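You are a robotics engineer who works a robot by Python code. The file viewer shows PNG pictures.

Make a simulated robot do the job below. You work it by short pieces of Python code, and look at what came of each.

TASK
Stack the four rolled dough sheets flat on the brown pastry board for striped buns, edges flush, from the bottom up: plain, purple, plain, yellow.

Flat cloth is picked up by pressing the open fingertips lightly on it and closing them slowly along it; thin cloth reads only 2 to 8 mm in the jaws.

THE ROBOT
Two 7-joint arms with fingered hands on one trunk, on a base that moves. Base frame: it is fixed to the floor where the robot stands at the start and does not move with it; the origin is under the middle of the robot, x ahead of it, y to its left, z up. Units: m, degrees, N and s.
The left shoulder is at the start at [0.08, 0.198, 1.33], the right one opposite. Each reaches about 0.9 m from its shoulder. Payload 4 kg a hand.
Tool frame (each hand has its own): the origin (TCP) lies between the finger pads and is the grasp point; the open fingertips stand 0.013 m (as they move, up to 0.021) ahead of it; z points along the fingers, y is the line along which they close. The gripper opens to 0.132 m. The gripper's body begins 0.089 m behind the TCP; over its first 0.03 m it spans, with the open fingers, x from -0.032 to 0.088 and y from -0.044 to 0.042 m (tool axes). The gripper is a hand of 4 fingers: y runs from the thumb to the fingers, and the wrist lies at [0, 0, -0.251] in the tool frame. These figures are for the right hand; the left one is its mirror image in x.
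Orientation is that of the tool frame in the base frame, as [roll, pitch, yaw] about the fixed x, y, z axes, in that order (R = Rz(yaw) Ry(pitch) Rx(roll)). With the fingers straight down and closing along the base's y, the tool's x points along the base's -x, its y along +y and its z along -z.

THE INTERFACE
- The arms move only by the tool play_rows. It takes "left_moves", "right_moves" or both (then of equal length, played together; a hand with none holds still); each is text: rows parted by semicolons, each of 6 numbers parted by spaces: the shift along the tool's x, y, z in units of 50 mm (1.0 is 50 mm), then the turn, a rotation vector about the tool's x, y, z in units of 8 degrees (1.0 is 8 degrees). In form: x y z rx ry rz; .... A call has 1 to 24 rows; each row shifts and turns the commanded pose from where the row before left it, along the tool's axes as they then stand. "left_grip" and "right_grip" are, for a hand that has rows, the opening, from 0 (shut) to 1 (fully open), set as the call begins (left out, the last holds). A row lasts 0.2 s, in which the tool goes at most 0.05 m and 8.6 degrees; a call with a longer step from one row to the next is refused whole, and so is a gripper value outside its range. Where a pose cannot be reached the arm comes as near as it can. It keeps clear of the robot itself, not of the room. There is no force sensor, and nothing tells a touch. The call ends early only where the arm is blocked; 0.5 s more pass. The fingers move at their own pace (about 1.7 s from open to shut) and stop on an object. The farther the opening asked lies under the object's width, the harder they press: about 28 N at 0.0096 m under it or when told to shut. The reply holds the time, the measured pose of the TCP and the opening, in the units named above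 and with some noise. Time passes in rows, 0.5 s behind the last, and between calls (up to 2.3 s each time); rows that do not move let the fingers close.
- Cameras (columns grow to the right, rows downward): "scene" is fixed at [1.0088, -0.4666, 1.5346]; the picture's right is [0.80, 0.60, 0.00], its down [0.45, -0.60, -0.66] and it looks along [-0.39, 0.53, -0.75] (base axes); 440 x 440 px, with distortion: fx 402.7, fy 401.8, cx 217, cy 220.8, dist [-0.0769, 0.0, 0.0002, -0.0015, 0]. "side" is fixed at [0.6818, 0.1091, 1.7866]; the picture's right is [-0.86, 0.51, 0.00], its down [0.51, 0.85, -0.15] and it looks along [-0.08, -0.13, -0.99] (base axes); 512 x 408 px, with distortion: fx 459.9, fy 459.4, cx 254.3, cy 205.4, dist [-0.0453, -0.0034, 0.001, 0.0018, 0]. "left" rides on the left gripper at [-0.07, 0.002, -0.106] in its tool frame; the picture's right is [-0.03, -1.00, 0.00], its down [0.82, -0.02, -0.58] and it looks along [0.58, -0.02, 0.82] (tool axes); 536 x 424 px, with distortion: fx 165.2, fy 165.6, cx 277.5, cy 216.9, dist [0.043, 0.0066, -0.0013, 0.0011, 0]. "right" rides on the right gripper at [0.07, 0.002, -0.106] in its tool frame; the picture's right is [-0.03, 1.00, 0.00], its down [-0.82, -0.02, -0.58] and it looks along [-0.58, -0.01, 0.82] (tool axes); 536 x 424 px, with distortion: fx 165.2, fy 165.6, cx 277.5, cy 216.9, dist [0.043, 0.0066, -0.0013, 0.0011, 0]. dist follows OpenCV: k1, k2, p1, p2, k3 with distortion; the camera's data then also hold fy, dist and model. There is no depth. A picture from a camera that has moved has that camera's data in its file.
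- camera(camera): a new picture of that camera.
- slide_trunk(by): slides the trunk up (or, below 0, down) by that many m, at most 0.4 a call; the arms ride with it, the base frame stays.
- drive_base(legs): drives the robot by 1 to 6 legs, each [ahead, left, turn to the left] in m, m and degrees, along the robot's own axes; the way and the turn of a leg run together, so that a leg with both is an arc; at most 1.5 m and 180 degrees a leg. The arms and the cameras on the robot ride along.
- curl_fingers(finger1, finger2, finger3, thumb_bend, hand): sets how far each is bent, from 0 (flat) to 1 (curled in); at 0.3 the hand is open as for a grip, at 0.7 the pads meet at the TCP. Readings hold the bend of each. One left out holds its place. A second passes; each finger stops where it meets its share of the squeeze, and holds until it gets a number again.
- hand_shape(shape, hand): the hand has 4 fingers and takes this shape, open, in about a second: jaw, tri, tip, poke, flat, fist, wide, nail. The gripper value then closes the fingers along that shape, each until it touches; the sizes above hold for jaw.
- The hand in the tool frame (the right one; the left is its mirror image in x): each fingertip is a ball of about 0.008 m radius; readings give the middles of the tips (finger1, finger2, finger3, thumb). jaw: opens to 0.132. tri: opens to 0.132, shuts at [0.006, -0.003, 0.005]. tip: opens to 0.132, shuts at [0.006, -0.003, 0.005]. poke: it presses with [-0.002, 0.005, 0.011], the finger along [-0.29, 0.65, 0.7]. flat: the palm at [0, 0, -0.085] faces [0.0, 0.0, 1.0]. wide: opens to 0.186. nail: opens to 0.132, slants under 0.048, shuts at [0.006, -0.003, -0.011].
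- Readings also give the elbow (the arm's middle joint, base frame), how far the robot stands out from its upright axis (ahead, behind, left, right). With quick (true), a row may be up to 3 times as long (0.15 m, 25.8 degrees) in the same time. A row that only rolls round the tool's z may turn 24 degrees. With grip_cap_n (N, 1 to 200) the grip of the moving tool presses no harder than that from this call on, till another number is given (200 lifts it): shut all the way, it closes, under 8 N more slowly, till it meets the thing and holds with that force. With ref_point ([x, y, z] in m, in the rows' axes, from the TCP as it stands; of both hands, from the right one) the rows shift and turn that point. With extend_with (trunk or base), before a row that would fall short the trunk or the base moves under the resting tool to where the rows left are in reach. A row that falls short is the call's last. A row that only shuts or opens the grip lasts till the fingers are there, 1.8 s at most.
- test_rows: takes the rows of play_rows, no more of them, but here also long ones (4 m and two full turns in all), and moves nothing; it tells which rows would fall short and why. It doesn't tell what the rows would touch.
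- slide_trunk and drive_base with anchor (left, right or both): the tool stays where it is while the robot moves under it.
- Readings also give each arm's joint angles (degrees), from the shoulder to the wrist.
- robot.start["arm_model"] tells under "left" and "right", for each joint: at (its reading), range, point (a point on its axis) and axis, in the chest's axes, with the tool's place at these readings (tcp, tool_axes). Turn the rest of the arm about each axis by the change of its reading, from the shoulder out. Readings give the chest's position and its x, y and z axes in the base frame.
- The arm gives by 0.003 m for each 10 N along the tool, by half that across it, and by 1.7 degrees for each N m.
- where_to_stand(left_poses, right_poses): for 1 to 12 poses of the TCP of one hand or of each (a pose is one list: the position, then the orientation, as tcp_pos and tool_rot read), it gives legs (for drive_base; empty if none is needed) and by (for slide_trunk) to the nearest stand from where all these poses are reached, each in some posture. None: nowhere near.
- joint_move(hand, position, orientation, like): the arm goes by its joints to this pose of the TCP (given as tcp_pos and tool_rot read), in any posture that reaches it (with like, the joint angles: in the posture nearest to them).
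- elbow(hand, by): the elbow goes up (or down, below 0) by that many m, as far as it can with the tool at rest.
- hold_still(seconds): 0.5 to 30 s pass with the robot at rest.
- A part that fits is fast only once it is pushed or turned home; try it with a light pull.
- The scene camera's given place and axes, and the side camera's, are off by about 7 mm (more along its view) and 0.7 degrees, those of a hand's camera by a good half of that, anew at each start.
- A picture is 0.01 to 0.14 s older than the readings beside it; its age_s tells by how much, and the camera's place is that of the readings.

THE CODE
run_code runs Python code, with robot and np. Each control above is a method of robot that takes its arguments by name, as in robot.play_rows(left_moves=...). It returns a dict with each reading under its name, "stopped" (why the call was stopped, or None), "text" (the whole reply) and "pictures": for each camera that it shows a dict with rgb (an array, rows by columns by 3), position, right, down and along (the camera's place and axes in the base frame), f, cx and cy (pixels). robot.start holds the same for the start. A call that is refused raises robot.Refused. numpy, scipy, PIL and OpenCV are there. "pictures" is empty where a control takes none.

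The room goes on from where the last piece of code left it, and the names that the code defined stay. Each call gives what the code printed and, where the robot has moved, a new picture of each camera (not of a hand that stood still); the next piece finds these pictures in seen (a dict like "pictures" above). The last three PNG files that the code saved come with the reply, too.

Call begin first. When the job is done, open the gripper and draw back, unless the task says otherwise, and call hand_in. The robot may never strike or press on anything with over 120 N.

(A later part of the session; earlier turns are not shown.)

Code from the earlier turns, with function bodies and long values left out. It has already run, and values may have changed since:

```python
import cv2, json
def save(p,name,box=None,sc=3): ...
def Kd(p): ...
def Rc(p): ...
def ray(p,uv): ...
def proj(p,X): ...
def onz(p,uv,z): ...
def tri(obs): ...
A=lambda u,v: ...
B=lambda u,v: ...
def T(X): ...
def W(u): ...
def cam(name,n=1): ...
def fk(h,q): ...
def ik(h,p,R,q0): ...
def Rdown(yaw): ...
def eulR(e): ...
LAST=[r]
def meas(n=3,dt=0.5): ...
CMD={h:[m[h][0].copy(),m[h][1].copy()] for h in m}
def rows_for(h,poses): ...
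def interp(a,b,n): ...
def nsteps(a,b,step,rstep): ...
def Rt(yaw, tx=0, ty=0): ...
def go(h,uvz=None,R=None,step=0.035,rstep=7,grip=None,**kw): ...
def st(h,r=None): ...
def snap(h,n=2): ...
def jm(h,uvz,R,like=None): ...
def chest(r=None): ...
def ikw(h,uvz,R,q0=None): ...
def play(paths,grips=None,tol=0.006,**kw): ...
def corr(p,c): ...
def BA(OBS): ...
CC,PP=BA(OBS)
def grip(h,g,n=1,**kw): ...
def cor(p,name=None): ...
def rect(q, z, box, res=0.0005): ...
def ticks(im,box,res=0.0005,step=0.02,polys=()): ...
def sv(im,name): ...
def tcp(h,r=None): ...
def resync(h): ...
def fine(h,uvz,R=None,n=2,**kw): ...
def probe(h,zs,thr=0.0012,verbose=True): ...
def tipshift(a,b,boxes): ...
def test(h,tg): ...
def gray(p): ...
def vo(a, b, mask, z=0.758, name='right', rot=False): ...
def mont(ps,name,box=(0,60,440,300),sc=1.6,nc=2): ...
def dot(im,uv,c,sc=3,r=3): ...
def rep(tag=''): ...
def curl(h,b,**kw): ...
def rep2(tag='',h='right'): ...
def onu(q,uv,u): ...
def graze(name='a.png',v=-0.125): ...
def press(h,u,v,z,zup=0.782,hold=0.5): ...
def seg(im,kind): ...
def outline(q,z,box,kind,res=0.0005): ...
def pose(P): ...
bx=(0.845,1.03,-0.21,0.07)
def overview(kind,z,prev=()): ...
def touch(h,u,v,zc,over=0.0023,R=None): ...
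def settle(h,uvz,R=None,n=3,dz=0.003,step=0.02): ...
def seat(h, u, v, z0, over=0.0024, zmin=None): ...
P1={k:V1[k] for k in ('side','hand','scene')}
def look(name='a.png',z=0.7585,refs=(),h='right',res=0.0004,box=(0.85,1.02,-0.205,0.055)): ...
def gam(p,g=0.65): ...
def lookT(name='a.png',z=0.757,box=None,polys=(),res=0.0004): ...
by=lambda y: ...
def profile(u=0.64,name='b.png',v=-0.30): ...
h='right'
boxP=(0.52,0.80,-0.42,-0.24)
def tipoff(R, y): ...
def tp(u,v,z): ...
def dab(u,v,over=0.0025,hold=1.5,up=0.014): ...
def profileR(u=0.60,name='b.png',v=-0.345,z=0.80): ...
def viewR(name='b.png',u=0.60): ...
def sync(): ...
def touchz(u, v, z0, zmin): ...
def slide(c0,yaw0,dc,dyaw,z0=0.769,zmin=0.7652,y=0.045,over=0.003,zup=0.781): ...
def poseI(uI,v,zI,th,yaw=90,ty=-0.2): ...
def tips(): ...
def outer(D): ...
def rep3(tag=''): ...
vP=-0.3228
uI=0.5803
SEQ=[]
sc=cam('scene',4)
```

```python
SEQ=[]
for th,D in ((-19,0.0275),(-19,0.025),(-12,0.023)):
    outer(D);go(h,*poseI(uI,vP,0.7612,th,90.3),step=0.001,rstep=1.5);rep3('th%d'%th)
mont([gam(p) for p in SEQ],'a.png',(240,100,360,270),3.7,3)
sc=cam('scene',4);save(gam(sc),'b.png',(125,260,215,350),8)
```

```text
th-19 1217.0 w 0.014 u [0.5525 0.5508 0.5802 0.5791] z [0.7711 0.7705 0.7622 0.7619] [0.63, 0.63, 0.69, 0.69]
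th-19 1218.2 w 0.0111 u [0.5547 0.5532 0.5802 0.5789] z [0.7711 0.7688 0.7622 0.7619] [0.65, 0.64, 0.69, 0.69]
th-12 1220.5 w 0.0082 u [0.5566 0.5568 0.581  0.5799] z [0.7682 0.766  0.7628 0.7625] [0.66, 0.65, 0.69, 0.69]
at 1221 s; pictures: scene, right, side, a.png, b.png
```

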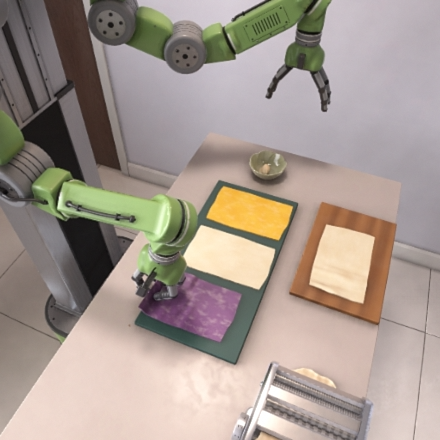

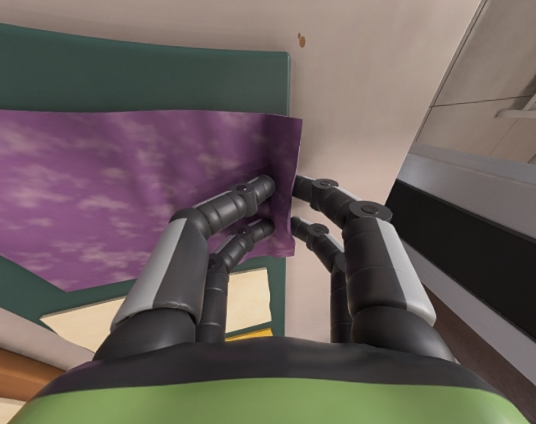

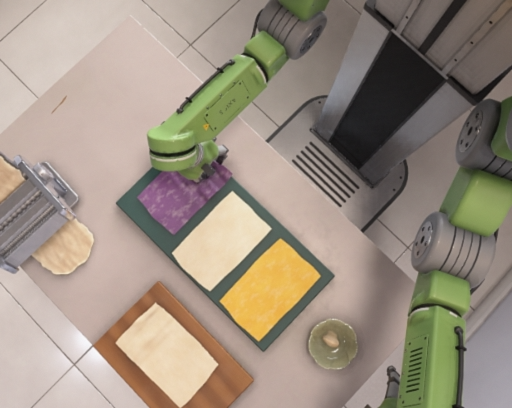

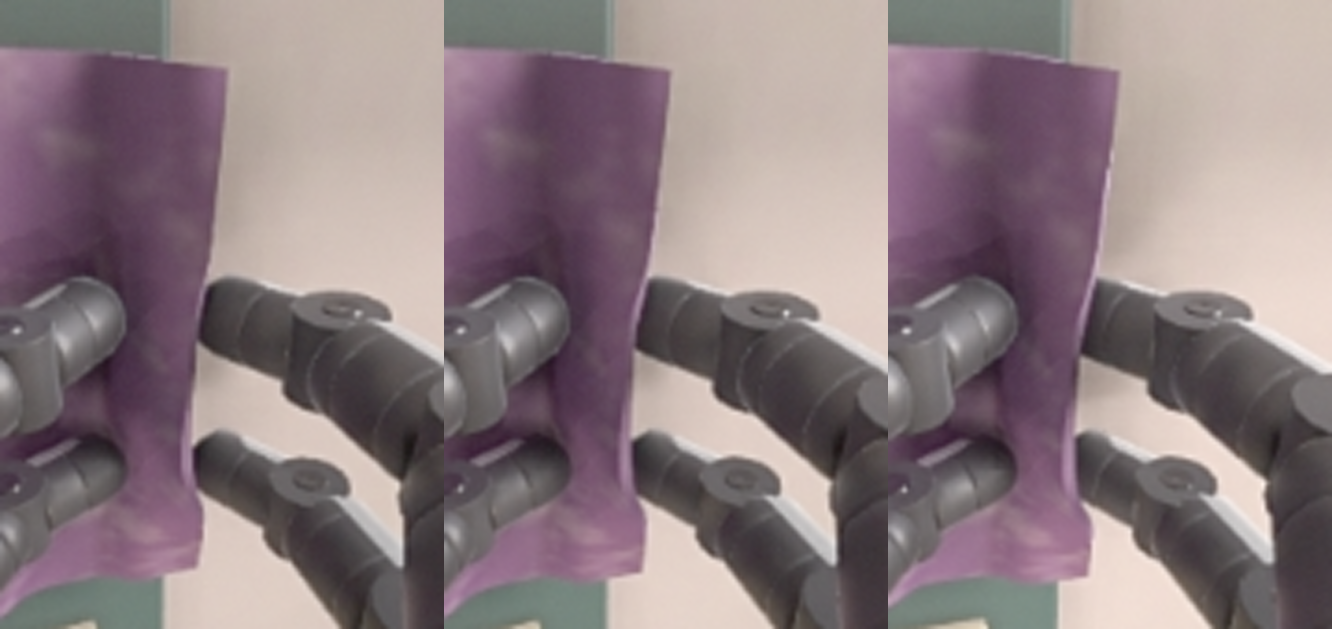

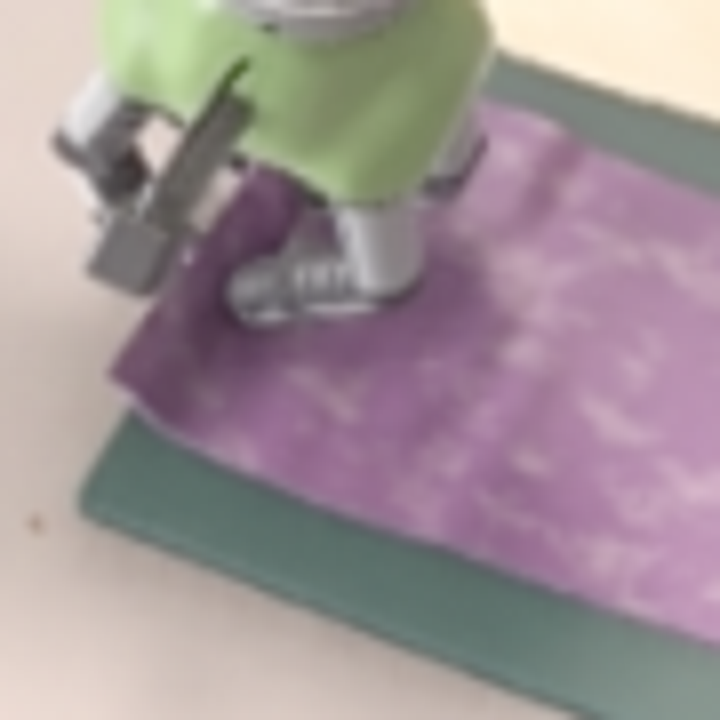

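```python
SEQ=[]
go(h,*poseI(uI,vP,0.7622,-1,90.3),step=0.001,rstep=1.5);rep3('th0')
go(h,*poseI(uI,vP,0.7645,0,90.3),step=0.001,rstep=1.5)
outer(0.020);rep3('D20')
curl(h,0.70);rep3('0.70')
curl(h,0.72);rep3('0.72')
mont([gam(p) for p in SEQ],'a.png',(230,100,340,270),3.1,4)
sc=cam('scene',4);save(gam(sc),'b.png',(125,260,215,350),8)
```

```text
th0 1222.5 w 0.009 u [0.5551 0.5558 0.5802 0.5799] z [0.7645 0.7623 0.7637 0.7645] [0.66, 0.66, 0.69, 0.69]
D20 1224.3 w 0.0058 u [0.5588 0.5582 0.58   0.5793] z [0.7652 0.7658 0.7657 0.7668] [0.68, 0.68, 0.69, 0.69]
0.70 1225.2 w 0.0035 u [0.5612 0.561  0.5797 0.5799] z [0.7646 0.7644 0.7653 0.7649] [0.69, 0.69, 0.69, 0.7]
0.72 1226.1 w 0.0026 u [0.5604 0.5618 0.58   0.578 ] z [0.765  0.7666 0.7665 0.7655] [0.69, 0.7, 0.69, 0.7]
at 1226 s; pictures: scene, right, side, a.png, b.png
```

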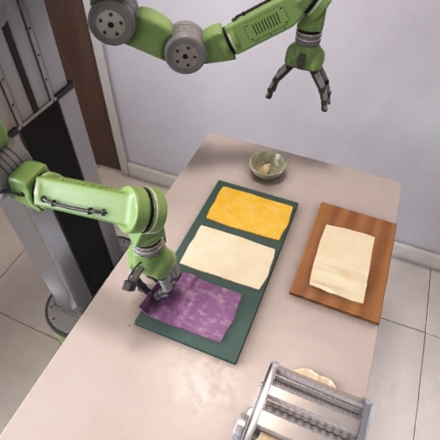

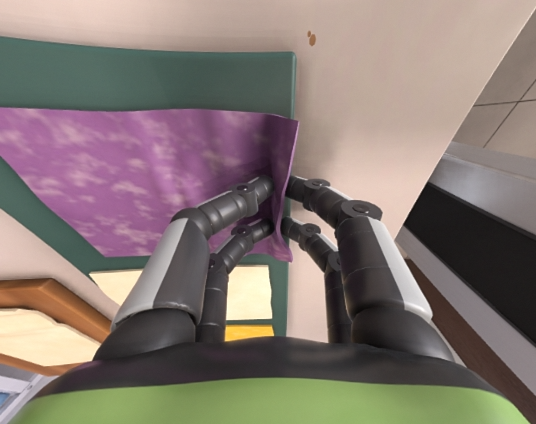

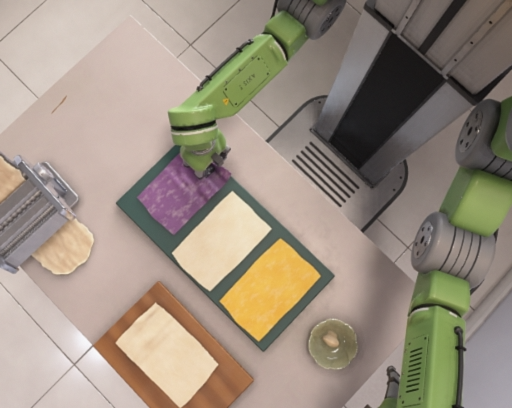

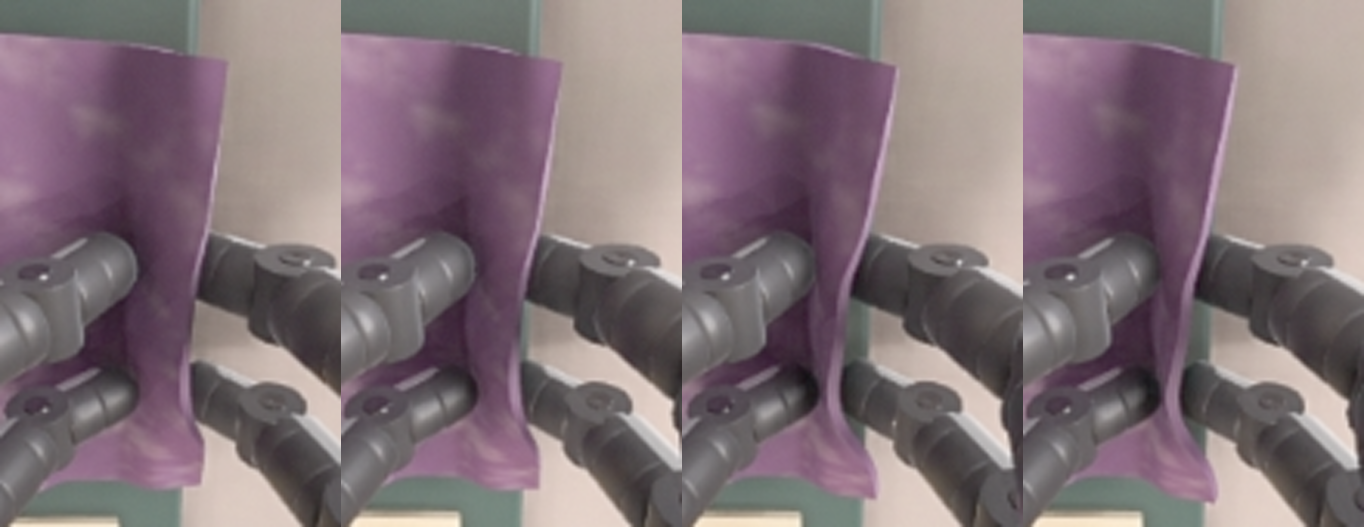

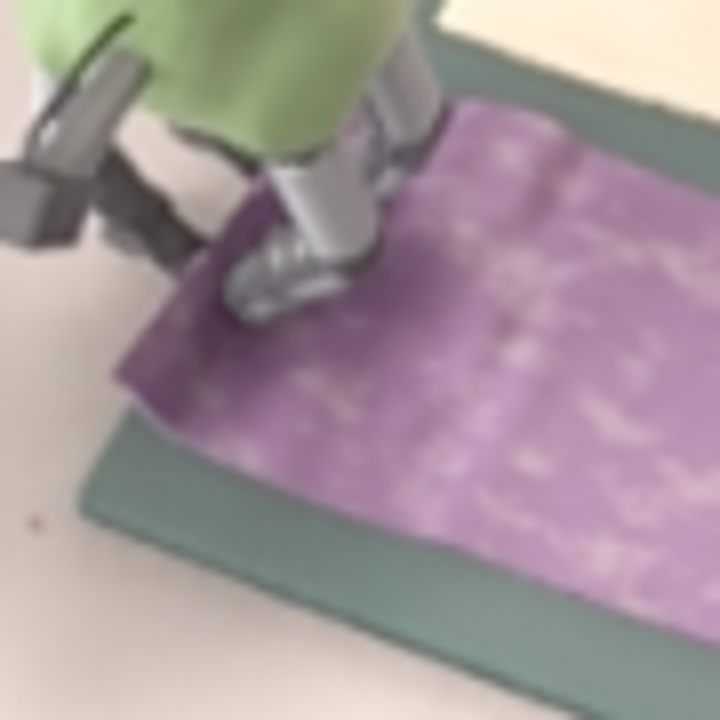

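```python
sd=cam('side',4);pH=snap(h,3);m,rs=meas(3);G=T(m[h][0]);print('tcp',G)
Os=outline(cor(sd,'side'),0.7555,(0.66,0.80,-0.42,-0.245),'purple');print(pose(Os)['corners'])
Oh=outline(cor(pH),0.7555,(0.60,0.72,-0.42,-0.245),'purple')
for u in (0.61,0.65,0.69):
    s=Oh[abs(Oh[:,0]-u)<0.003];print(u,s[s[:,1]>-0.32,1].mean(),s[s[:,1]<-0.32,1].mean())
sv(np.hstack([ticks(rect(gam(q,0.8),0.7555,boxP,0.0004),boxP,0.0004) for q in (cor(pH),cor(sd,'side'))]),'a.png')
from scipy.optimize import minimize
def strip(H,Tn,lean,L=0.185,Lg=0.026,n=30,th0=None):
    # strip clamped at height H, leaving at angle (90-lean) below the horizontal; Tn: pull / weight per length
    ds=L/n;a0=np.radians(90-lean)
    def f(th):
        z=H-np.cumsum(np.sin(th))*ds;d=np.diff(np.r_[a0,th]);wt=np.r_[2,np.ones(n-1)]
        pen=np.minimum(z,0);E=0.5*Lg**3*np.sum(wt*d*d)/ds+np.sum(z)*ds-0.5*z[-1]*ds-Tn*np.sum(np.cos(th))*ds+0.5*3000*np.sum(pen**2)*ds
        gz=ds+3000*pen*ds;gz[-1]-=0.5*ds;g=-np.cumsum(gz[::-1])[::-1]*np.cos(th)*ds+Tn*np.sin(th)*ds
        k=Lg**3*wt*d/ds;g+=k-np.r_[k[1:],0]
        return E*1e4,g*1e4
    s=(np.arange(n)+0.5)*ds;th=a0*np.clip(1-(s-H*0.6)/(H*0.8+0.01),0,1)
    r=minimize(f,th,jac=True,method='L-BFGS-B',options=dict(maxiter=3000,ftol=1e-14,gtol=1e-9))
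    z=H-np.cumsum(np.sin(r.x))*ds;sup=np.sum(-np.minimum(z,0))*3000*ds
    return np.sum(np.cos(r.x))*ds,sup,np.degrees(r.x[-1])
for H in (0.18,0.17,0.16,0.14,0.12,0.10,0.08,0.06,0.04,0.025,0.012):
    lean=20*min(1,(0.185-H)/0.08);o=[]
    for mu in (0,0.3,0.6,1.0):
        Tn=0
        for it in range(8): X,sup,e=strip(H,Tn,lean);Tn=0.5*Tn+0.5*mu*sup
        o.append('%.4f (%.3f,%2.0f)'%(X,sup,e))
    print(H,round(lean),o)
```

```text
tcp [ 0.5704 -0.3226  0.7708]
[[ 0.6605 -0.261 ]
 [ 0.743  -0.262 ]
 [ 0.7415 -0.382 ]
 [ 0.6605 -0.3855]]
code128:5: RuntimeWarning: Mean of empty slice.
  s=Oh[abs(Oh[:,0]-u)<0.003];print(u,s[s[:,1]>-0.32,1].mean(),s[s[:,1]<-0.32,1].mean())
numpy/_core/_methods.py:144: RuntimeWarning: invalid value encountered in scalar divide
  ret = ret.dtype.type(ret / rcount)
0.61 nan -0.3575652173913044
0.65 -0.3147727272727273 -0.38468181818181824
0.69 -0.273 -0.38386363636363635
0.18 1 ['0.0203 (0.027,60)', '0.0272 (0.015,61)', '0.0295 (0.011,61)', '0.0310 (0.007,61)']
0.17 4 ['0.0382 (0.028,32)', '0.0465 (0.021,35)', '0.0503 (0.016,37)', '0.0529 (0.013,38)']
0.16 6 ['0.0488 (0.030,13)', '0.0583 (0.024,17)', '0.0635 (0.020,20)', '0.0674 (0.016,23)']
0.14 11 ['0.0684 (0.045,-2)', '0.0795 (0.035,-0)', '0.0853 (0.029, 1)', '0.0899 (0.024, 3)']
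0.12 16 ['0.0896 (0.065,-1)', '0.1022 (0.050,-1)', '0.1081 (0.042,-1)', '0.1126 (0.034,-1)']
0.1 20 ['0.1107 (0.084,-0)', '0.1227 (0.066,-1)', '0.1281 (0.055,-1)', '0.1322 (0.046,-1)']
0.08 20 ['0.1306 (0.104,-0)', '0.1404 (0.083,-0)', '0.1449 (0.070,-0)', '0.1482 (0.059,-0)']
0.06 20 ['0.1492 (0.122,-0)', '0.1556 (0.100,-0)', '0.1588 (0.087,-0)', '0.1612 (0.075,-0)']
0.04 20 ['0.1649 (0.142,-0)', '0.1681 (0.121,-0)', '0.1699 (0.107,-0)', '0.1715 (0.095,-0)']
0.025 20 ['0.1740 (0.163,-0)', '0.1754 (0.143,-0)', '0.1764 (0.130,-0)', '0.1773 (0.117,-0)']
0.012 20 ['0.1799 (0.205,-0)', '0.1804 (0.185,-0)', '0.1808 (0.171,-0)', '0.1811 (0.156,-0)']
at 1229 s; pictures: scene, side, a.png
```

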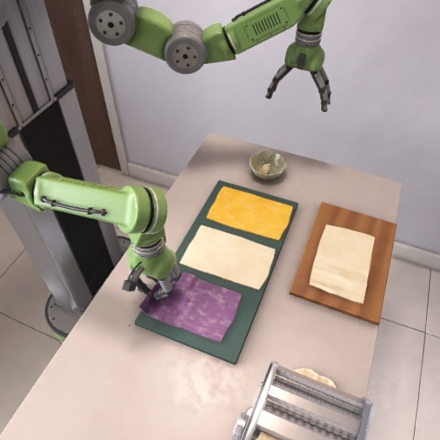

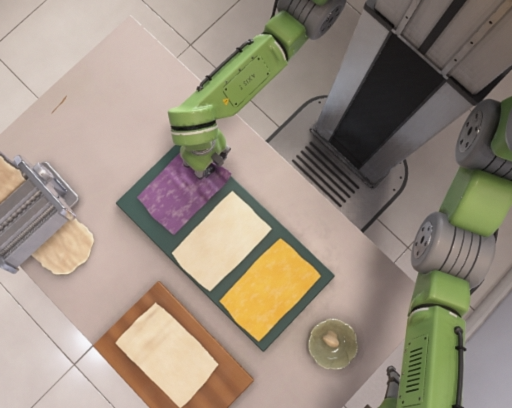

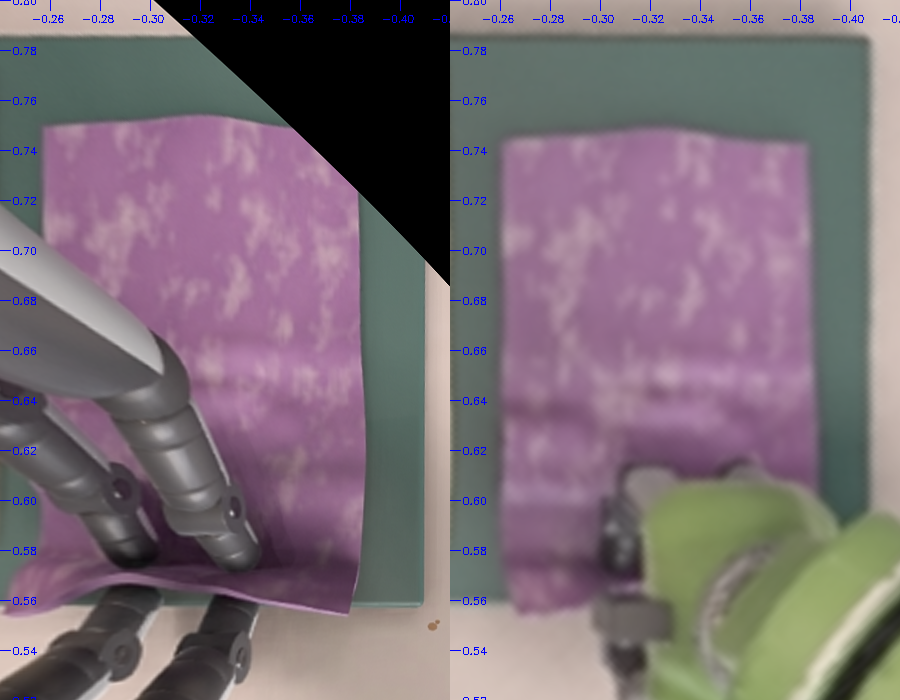

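```python
SEQ=[]
Ht=np.array([0.010,0.025,0.04,0.06,0.08,0.10,0.12,0.14,0.16,0.17,0.18,0.187])
Xt=np.array([0.1808,0.176,0.169,0.157,0.1425,0.125,0.105,0.082,0.061,0.048,0.028,0.005])-0.005
def path(pts,step=0.008,rstep=3,**kw):
    ps=[];cur=(CMD[h][0].copy(),CMD[h][1].copy())
    for p,R in pts:
        t=(W(p),R);ps+=interp(cur,t,nsteps(cur,t,step,rstep));cur=t
    return play({h:ps},**kw)
u0=G[0];R90=Rt(90.3)
pts=[([u0+max(0,0.172-X),vP,0.7608+H],R90) for H,X in zip(Ht[1:],Xt[1:])]
path(pts[:4]);rep3('mid');sc1=cam('scene',2)
path(pts[4:-1]+[([0.735,vP,0.965],R90),([0.735,vP,0.985],R90)]);LAST[0]=robot.hold_still(seconds=1);rep3('up');sc2=cam('scene',2)
mont([gam(sc1),gam(sc2)],'b.png',(110,180,290,370),3.6,2)
mont([gam(p) for p in SEQ],'a.png',(130,60,400,300),2.4,2)
```

```text
mid 1231.5 w 0.0025 u [0.5938 0.5951 0.6133 0.6114] z [0.8339 0.8352 0.8352 0.8345] [0.69, 0.7, 0.69, 0.7]
up 1241.2 w 0.0025 u [0.7254 0.7267 0.7449 0.743 ] z [0.979  0.9803 0.9803 0.9796] [0.69, 0.7, 0.69, 0.7]
at 1244 s; pictures: scene, right, side, b.png, a.png
```

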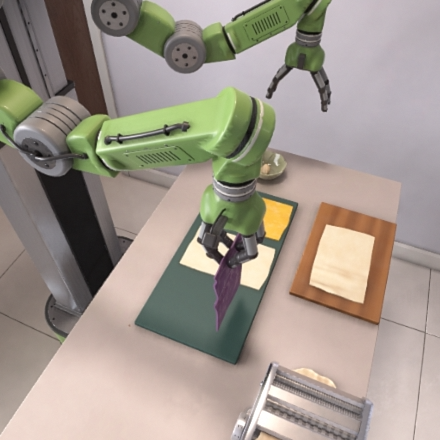

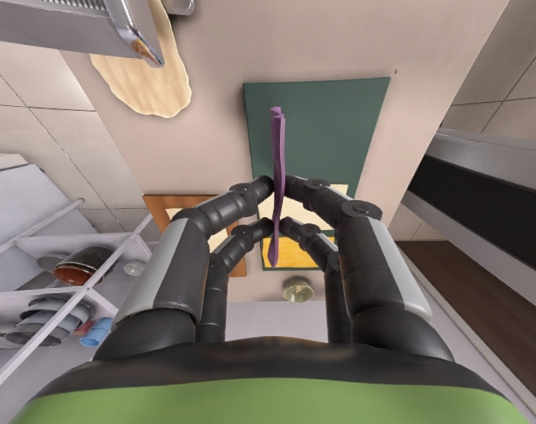

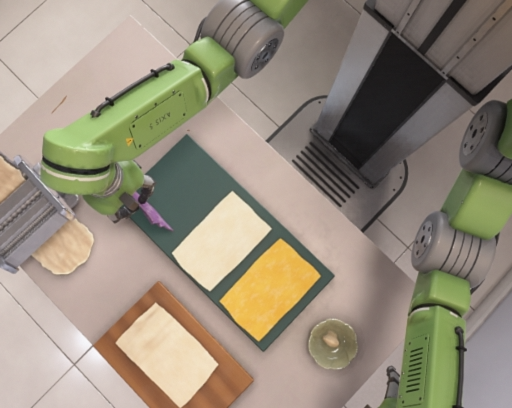

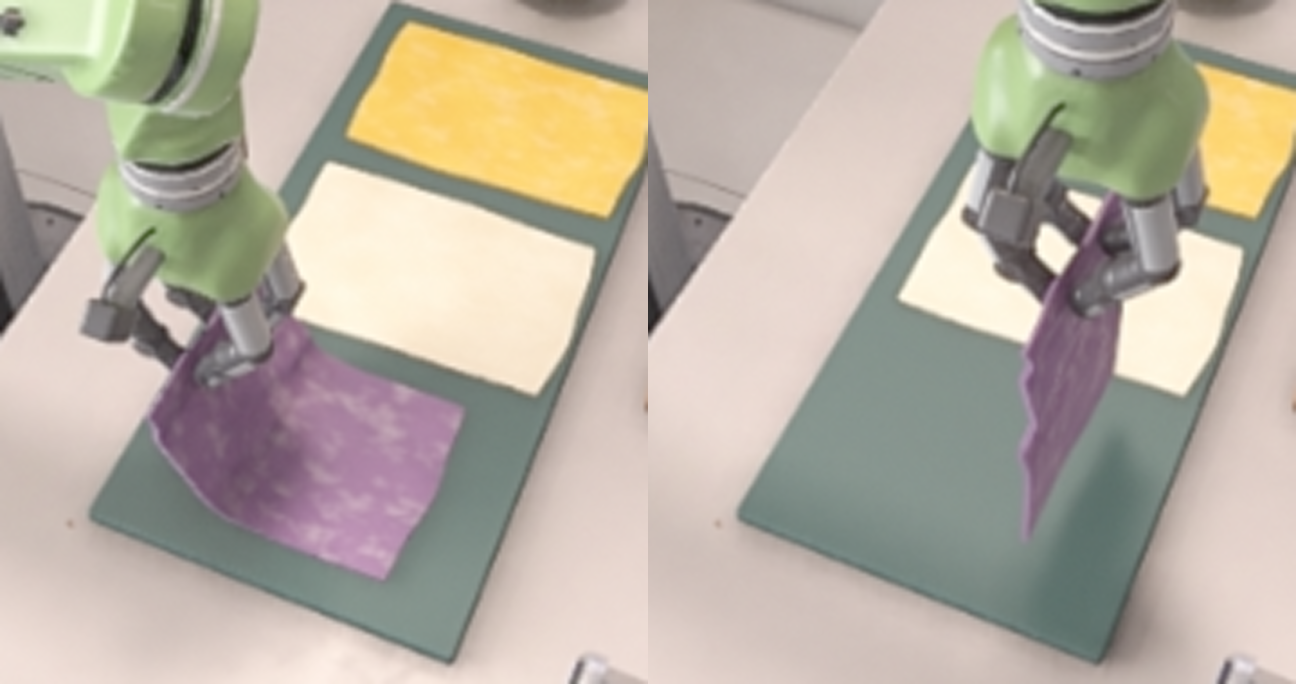

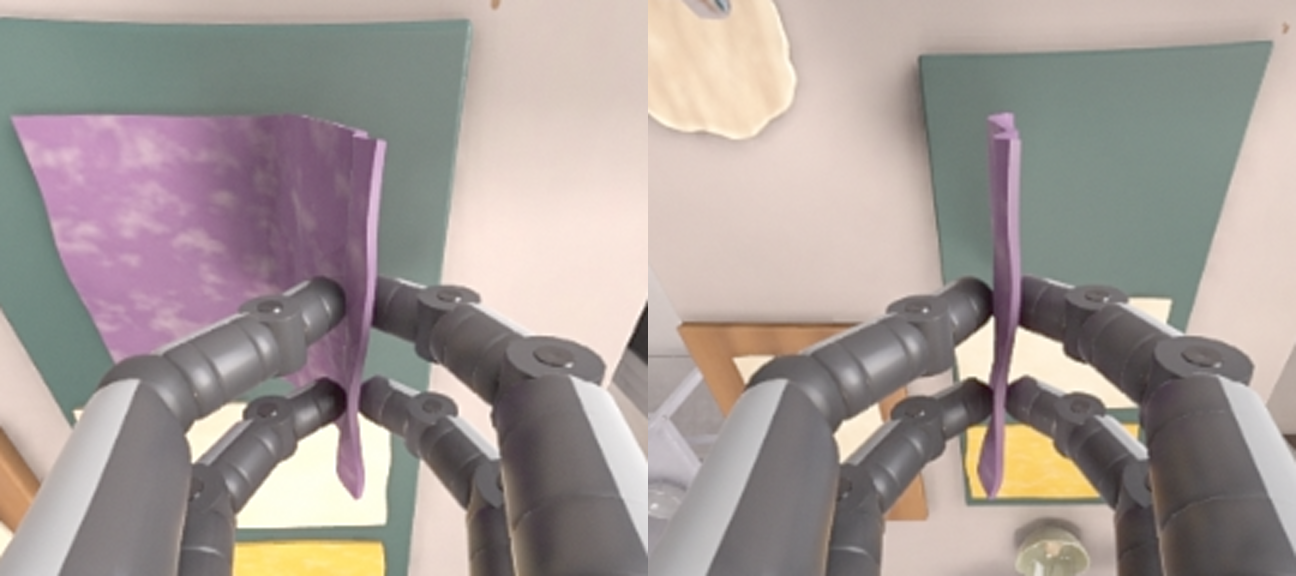

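```python
r=robot.drive_base(legs=[[0.145,0,0]],anchor='right');print(r['stopped']);sync()
sd=cam('side',4);O=outline(cor(sd,'side'),0.7575,bx,'plain');print(pose(O));print(pose(P1['side']))
def layR(yaw,lean): return Rt(yaw,lean,0)
def laypose(uc,vc,H,X,yaw,lean,zs=0.7585):
    # pinch point at height H over zs, X from the free corners (uc,vc) along the sheet's axis
    a=np.radians(yaw-180);d=np.array([np.sin(a),-np.cos(a),0]);R=layR(yaw,lean)
    return np.array([uc,vc,zs+H])+X*d-tipoff(R,0),R
leanH=lambda H:float(np.clip(20*(0.16-H)/0.08,0,20))
yawL=180.6
tg=[([0.80,-0.22,0.985],Rt(120)),([0.90,-0.08,0.985],Rt(160)),([0.931,0.022,0.985],Rt(yawL))]+[laypose(0.932,0.012,H,X,yawL,leanH(H)) for H,X in zip(Ht[::-1],Xt[::-1])]
test(h,tg);print(tg[-1][0])
```

```text
None
chest [ 0.3955 -0.1374  1.355 ] elbow [ 0.4426 -0.3357  1.1389]
right t 1250.2 uvz [ 0.7364 -0.3238  0.9852] err mm [0. 0. 0.] rot err [-0. -0.  0.] w 0.0025 q [ -3. -58.  88.  86. 114. 155. -64.]
{'c': array([ 0.9337, -0.087 ]), 'ang': np.float64(90.84483937949688), 'area': 24507.75, 'corners': array([[ 0.8725,  0.006 ],
       [ 0.9925,  0.0115],
       [ 0.996 , -0.184 ],
       [ 0.876 , -0.1835]])}
{'c': array([ 0.9335, -0.0871]), 'ang': np.float64(90.80315204497718), 'area': 24492.625, 'corners': array([[ 0.8725,  0.0065],
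       [ 0.9915,  0.012 ],
       [ 0.996 , -0.1835],
       [ 0.876 , -0.1835]])}
right hand would fall short: row 14, 15 (row 14: joint 3, 5 at its end (1 is at the shoulder); short by 0.018 m and 1.0 degrees; another posture of the arm reaches the last pose; with extend_with the robot looks for a place from which the rows are in reach)
right fingertips at the last pose, as now bent (base frame): [[0.964, 0.073, 0.766], [0.929, 0.064, 0.766], [0.925, 0.08, 0.772], [0.96, 0.089, 0.772]]
[ 0.9339 -0.1655  0.7732]
at 1251 s; pictures: scene, left, side
```

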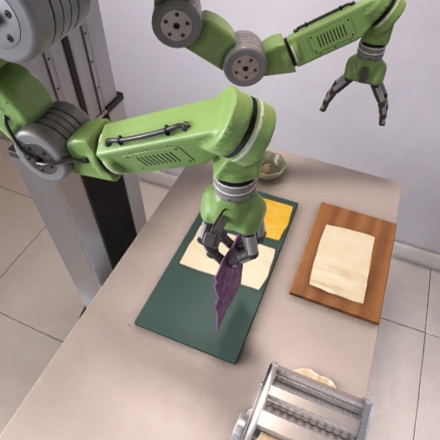

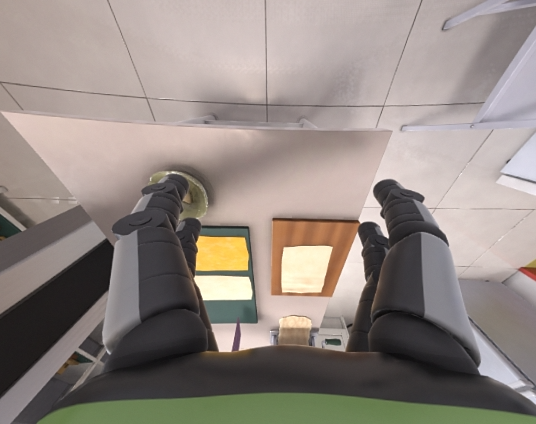

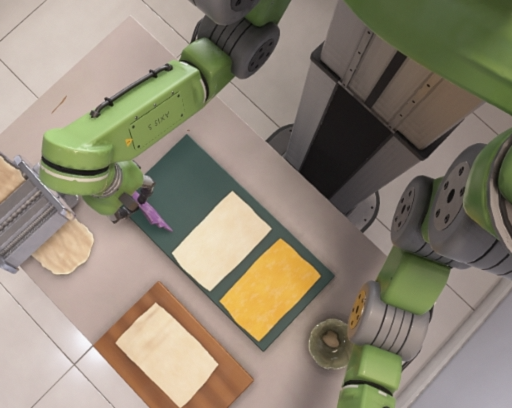

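```python
r=robot.slide_trunk(by=-0.04,anchor='right');print(r['stopped']);sync()
for LM in (20,12,5):
    leanH=lambda H:float(np.clip(LM*(0.16-H)/0.08,0,LM))
    tg=[([0.80,-0.22,0.985],Rt(120)),([0.90,-0.08,0.985],Rt(160)),([0.931,0.022,0.985],Rt(yawL))]+[laypose(0.932,0.012,H,X,yawL,leanH(H)) for H,X in zip(Ht[::-1],Xt[::-1])]+[([0.934,-0.195,0.772],layR(yawL,0))]
    print(LM);test(h,tg)
```

```text
None
chest [ 0.3955 -0.1351  1.3298] elbow [ 0.4516 -0.3363  1.1238]
right t 1254.8 uvz [ 0.7358 -0.324   0.9854] err mm [0. 0. 0.] rot err [-0. -0.  0.] w 0.0025 q [ -3. -60.  93.  85. 105. 165. -73.]
20
right hand would fall short: row 15 (row 15: joint 5 at its end (1 is at the shoulder); short by 0.004 m and 0.0 degrees; another posture of the arm reaches the last pose; with extend_with the robot looks for a place from which the rows are in reach)
right fingertips at the last pose, as now bent (base frame): [[0.972, 0.043, 0.767], [0.937, 0.033, 0.767], [0.933, 0.051, 0.767], [0.969, 0.059, 0.767]]
12
every row is in reach
right fingertips at the last pose, as now bent (base frame): [[0.972, 0.043, 0.767], [0.938, 0.033, 0.767], [0.933, 0.051, 0.767], [0.969, 0.059, 0.767]]
5
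every row is in reach
right fingertips at the last pose, as now bent (base frame): [[0.972, 0.042, 0.767], [0.938, 0.033, 0.767], [0.933, 0.051, 0.767], [0.969, 0.059, 0.767]]
at 1256 s; pictures: scene, left, side
```

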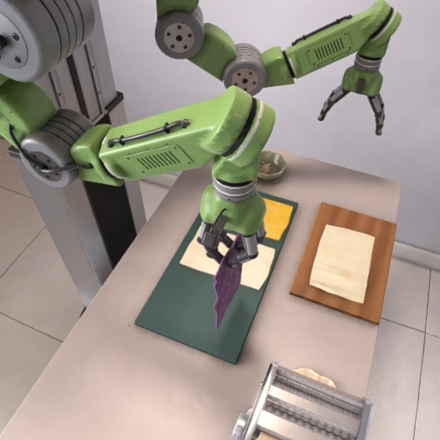

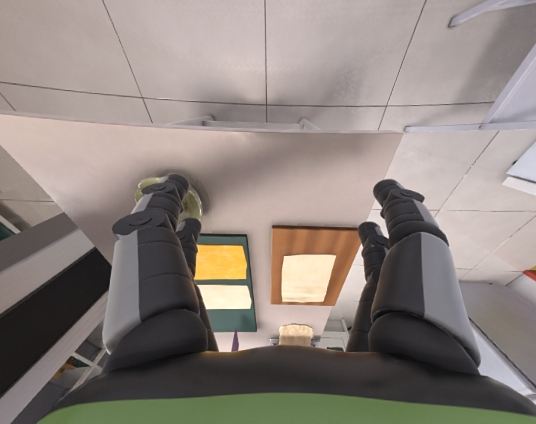

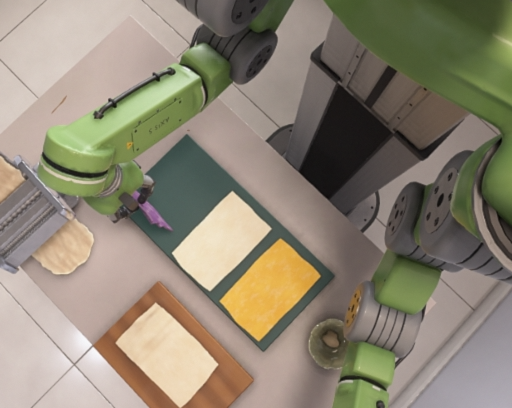

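```python
LM=8
leanH=lambda H:float(np.clip(LM*(0.16-H)/0.08,0,LM))
path([([0.80,-0.22,0.985],Rt(120)),([0.90,-0.08,0.985],Rt(160)),([0.931,0.022,0.985],Rt(yawL))],step=0.012,rstep=3.5)
print(settle(h,[0.931,0.022,0.962],Rt(yawL)));LAST[0]=robot.hold_still(seconds=2);st(h)
pl=snap('left',4);pr=snap(h,3);sc=cam('scene',4);sd=cam('side',4)
save(gam(pl),'a.png',(200,200,400,360),6)
mont([gam(sc)],'b.png',(270,120,420,330),5,1)
print(CC.keys())
```

```text
[-0.58  2.04  0.23 -0.1  -0.    0.  ]
right t 1272.5 uvz [0.9316 0.0217 0.9619] err mm [ 0.6 -0.3 -0.1] rot err [0. 0. 0.] w 0.0023 q [-38.  36.  39.  26. 135. 127. -98.]
dict_keys(['scene', 'side', 'left', 'right'])
at 1275 s; pictures: scene, right, side, a.png, b.png
```

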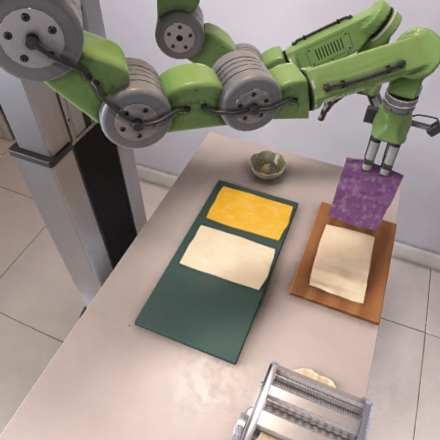

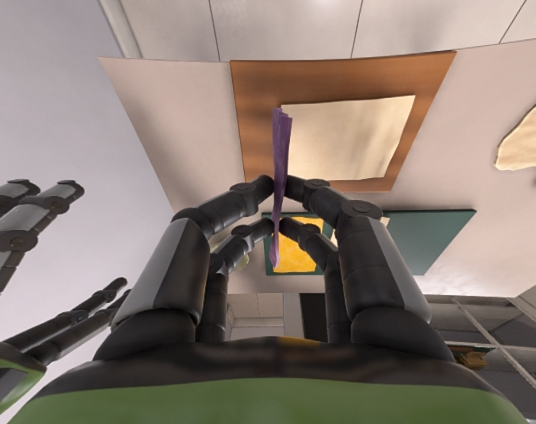

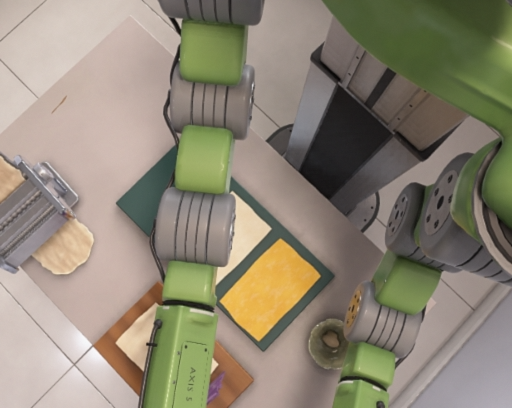

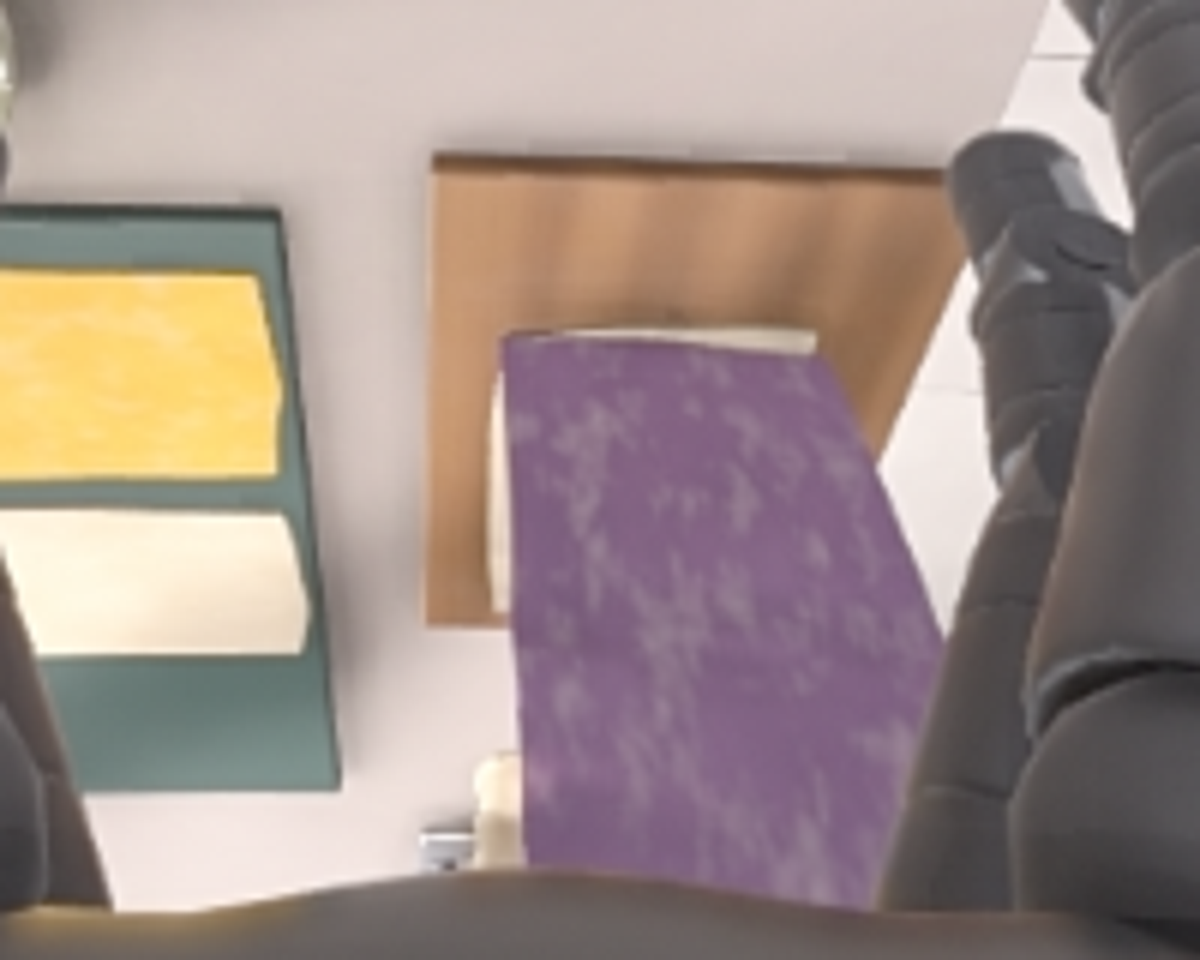

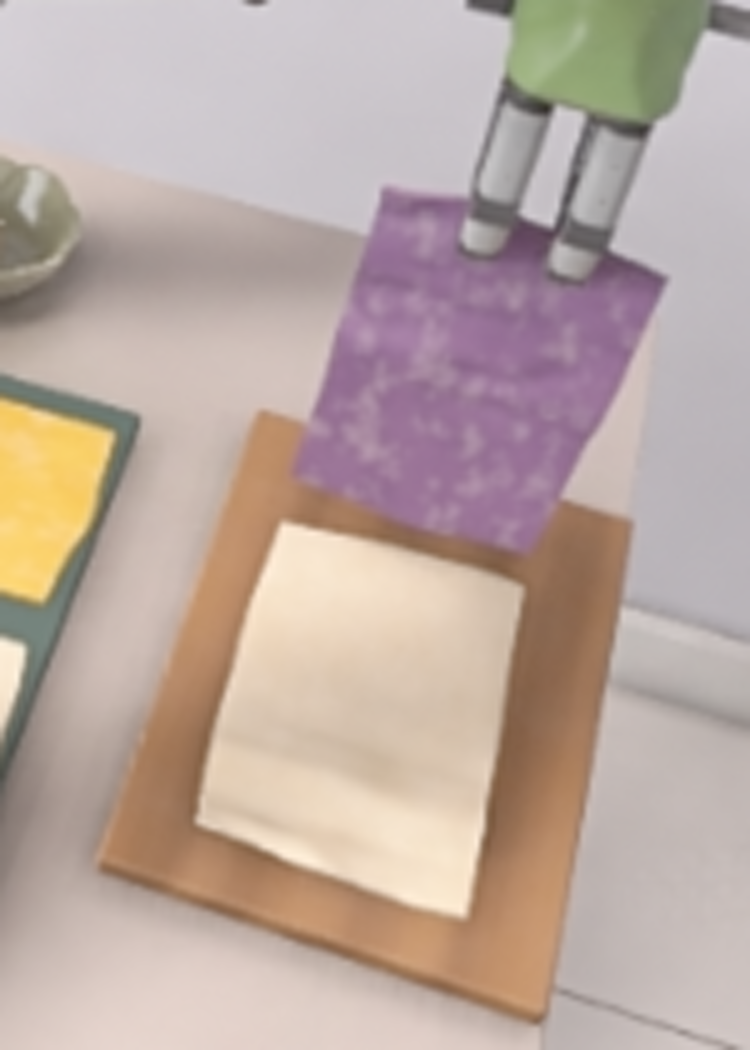

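```python
L_=cor(pl);S_=cor(sc,'scene')
for nm,a,b in [('purple near',(283.8,256.3),(328.6,215.4)),('purple far',(336.7,259),(376,230.6)),('plain near',(284.2,255.3),(326.2,224.4)),('plain far',(335.8,255.2),(374.8,237.2))]:
    X,e=tri([(L_,np.array(a)-0.5),(S_,np.array(b)-0.5)]);print(nm,T(X),np.round(e,4))
```

```text
purple near [0.8683 0.0247 0.7757] [0.0009 0.0009]
purple far [0.9873 0.0197 0.7757] [0.0013 0.0013]
plain near [0.8697 0.0089 0.7583] [0.0004 0.0004]
plain far [0.9908 0.0135 0.7587] [0.0007 0.0007]
at 1275 s; pictures: none, as the robot has not moved
```

```python
uc=0.9335;vc=0.017
def layto(H0,H1,uc,vc,yaw,zs=0.7585,step=0.004):
    Hs=[H for H in Ht[::-1] if H1-1e-6<=H<H0-1e-6]
    return path([laypose(uc,vc,H,np.interp(H,Ht,Xt),yaw,leanH(H),zs) for H in Hs],step=step,rstep=2)
go(h,[uc,0.022,0.955],Rt(yawL),step=0.003)
layto(0.2,0.14,uc,vc,yawL);st(h)
def watch(name='a.png',z=0.7595,refs=(P1,),box=(0.85,1.02,-0.12,0.055)):
    pl=snap('left',3);pr=snap(h,2);sc=cam('scene',3);sd=cam('side',3);cols=[(255,0,0),(0,255,0),(0,0,255)]
    ims=[ticks(rect(gam(q,0.85),z,box,0.0005),box,0.0005,polys=[(o[nm],c) for o,c in zip(refs,cols) if nm in o]) for nm,q in (('left',cor(pl)),('hand',cor(pr)),('scene',cor(sc,'scene')),('side',cor(sd,'side')))]
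    top=np.hstack(ims);w=top.shape[1]
    a=cv2.resize(np.asarray(gam(pr)['rgb'],np.float32)[50:290,40:400],(w//2,w//3),interpolation=cv2.INTER_CUBIC)
    b=cv2.resize(np.asarray(gam(sc)['rgb'],np.float32)[190:330,250:440][:127],(w-w//2,w//3),interpolation=cv2.INTER_CUBIC)
    sv(np.vstack([top,np.hstack([a,b])]),name);return pl,pr,sc,sd
P1['left']=outline(cor(snap('left',1)),0.7575,bx,'plain') if False else P1['hand']
w1=watch()
```

```text
right t 1282.9 uvz [ 0.9346 -0.061   0.9031] err mm [ 0.3 -0.9 -0.4] rot err [-0.2  0.   0. ] w 0.0023 q [ -30.   19.   46.   36.  138.  124. -104.]
at 1285 s; pictures: scene, right, side, a.png
```

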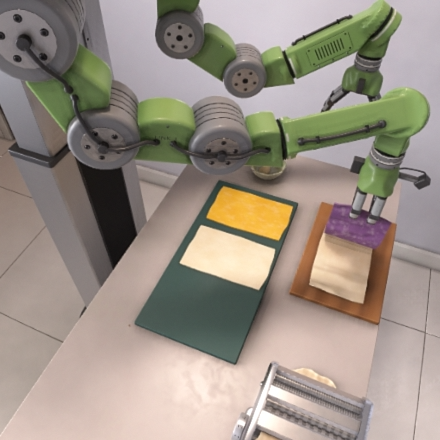

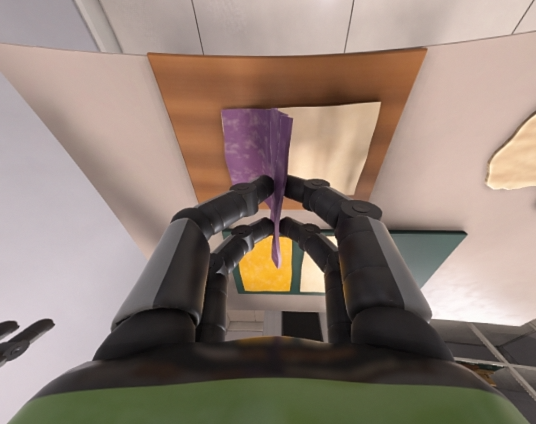

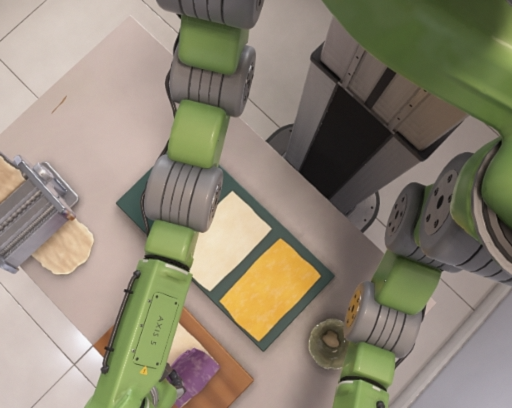

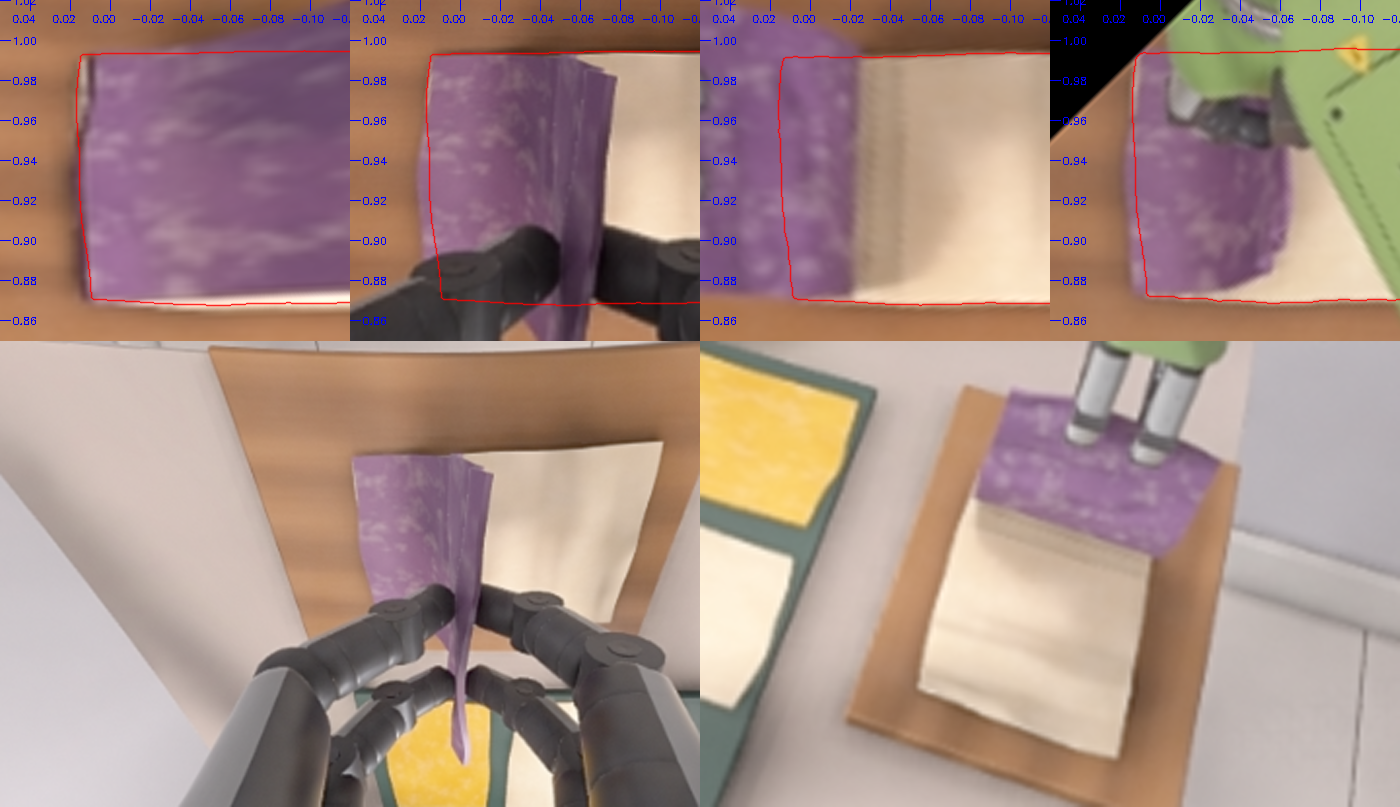

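```python
def endgap(kind,ref,sd,z=0.7595,us=(0.88,0.905,0.93,0.955,0.985)):
    O=outline(cor(sd,'side'),z,(0.85,1.01,-0.015,0.05),kind);out=[]
    for u in us:
        a=O[abs(O[:,0]-u)<0.0025,1];b=ref[(abs(ref[:,0]-u)<0.0025)&(ref[:,1]>-0.02),1]
        out.append(round((a[a>a.max()-0.003].mean()-b.mean())*1000,1) if len(a) else None)
    return out
print(endgap('purple',P1['side'],w1[3]))
p_,R_=laypose(uc,vc-0.006,0.14,np.interp(0.14,Ht,Xt),yawL,leanH(0.14));go(h,p_,R_,step=0.0015)
w2=watch();print(endgap('purple',P1['side'],w2[3]))
```

```text
[np.float64(5.4), np.float64(3.6), np.float64(4.5), np.float64(-0.2), np.float64(-3.9)]
[np.float64(3.4), np.float64(2.0), np.float64(2.8), np.float64(-1.3), np.float64(-4.2)]
at 1289 s; pictures: scene, right, side, a.png
```

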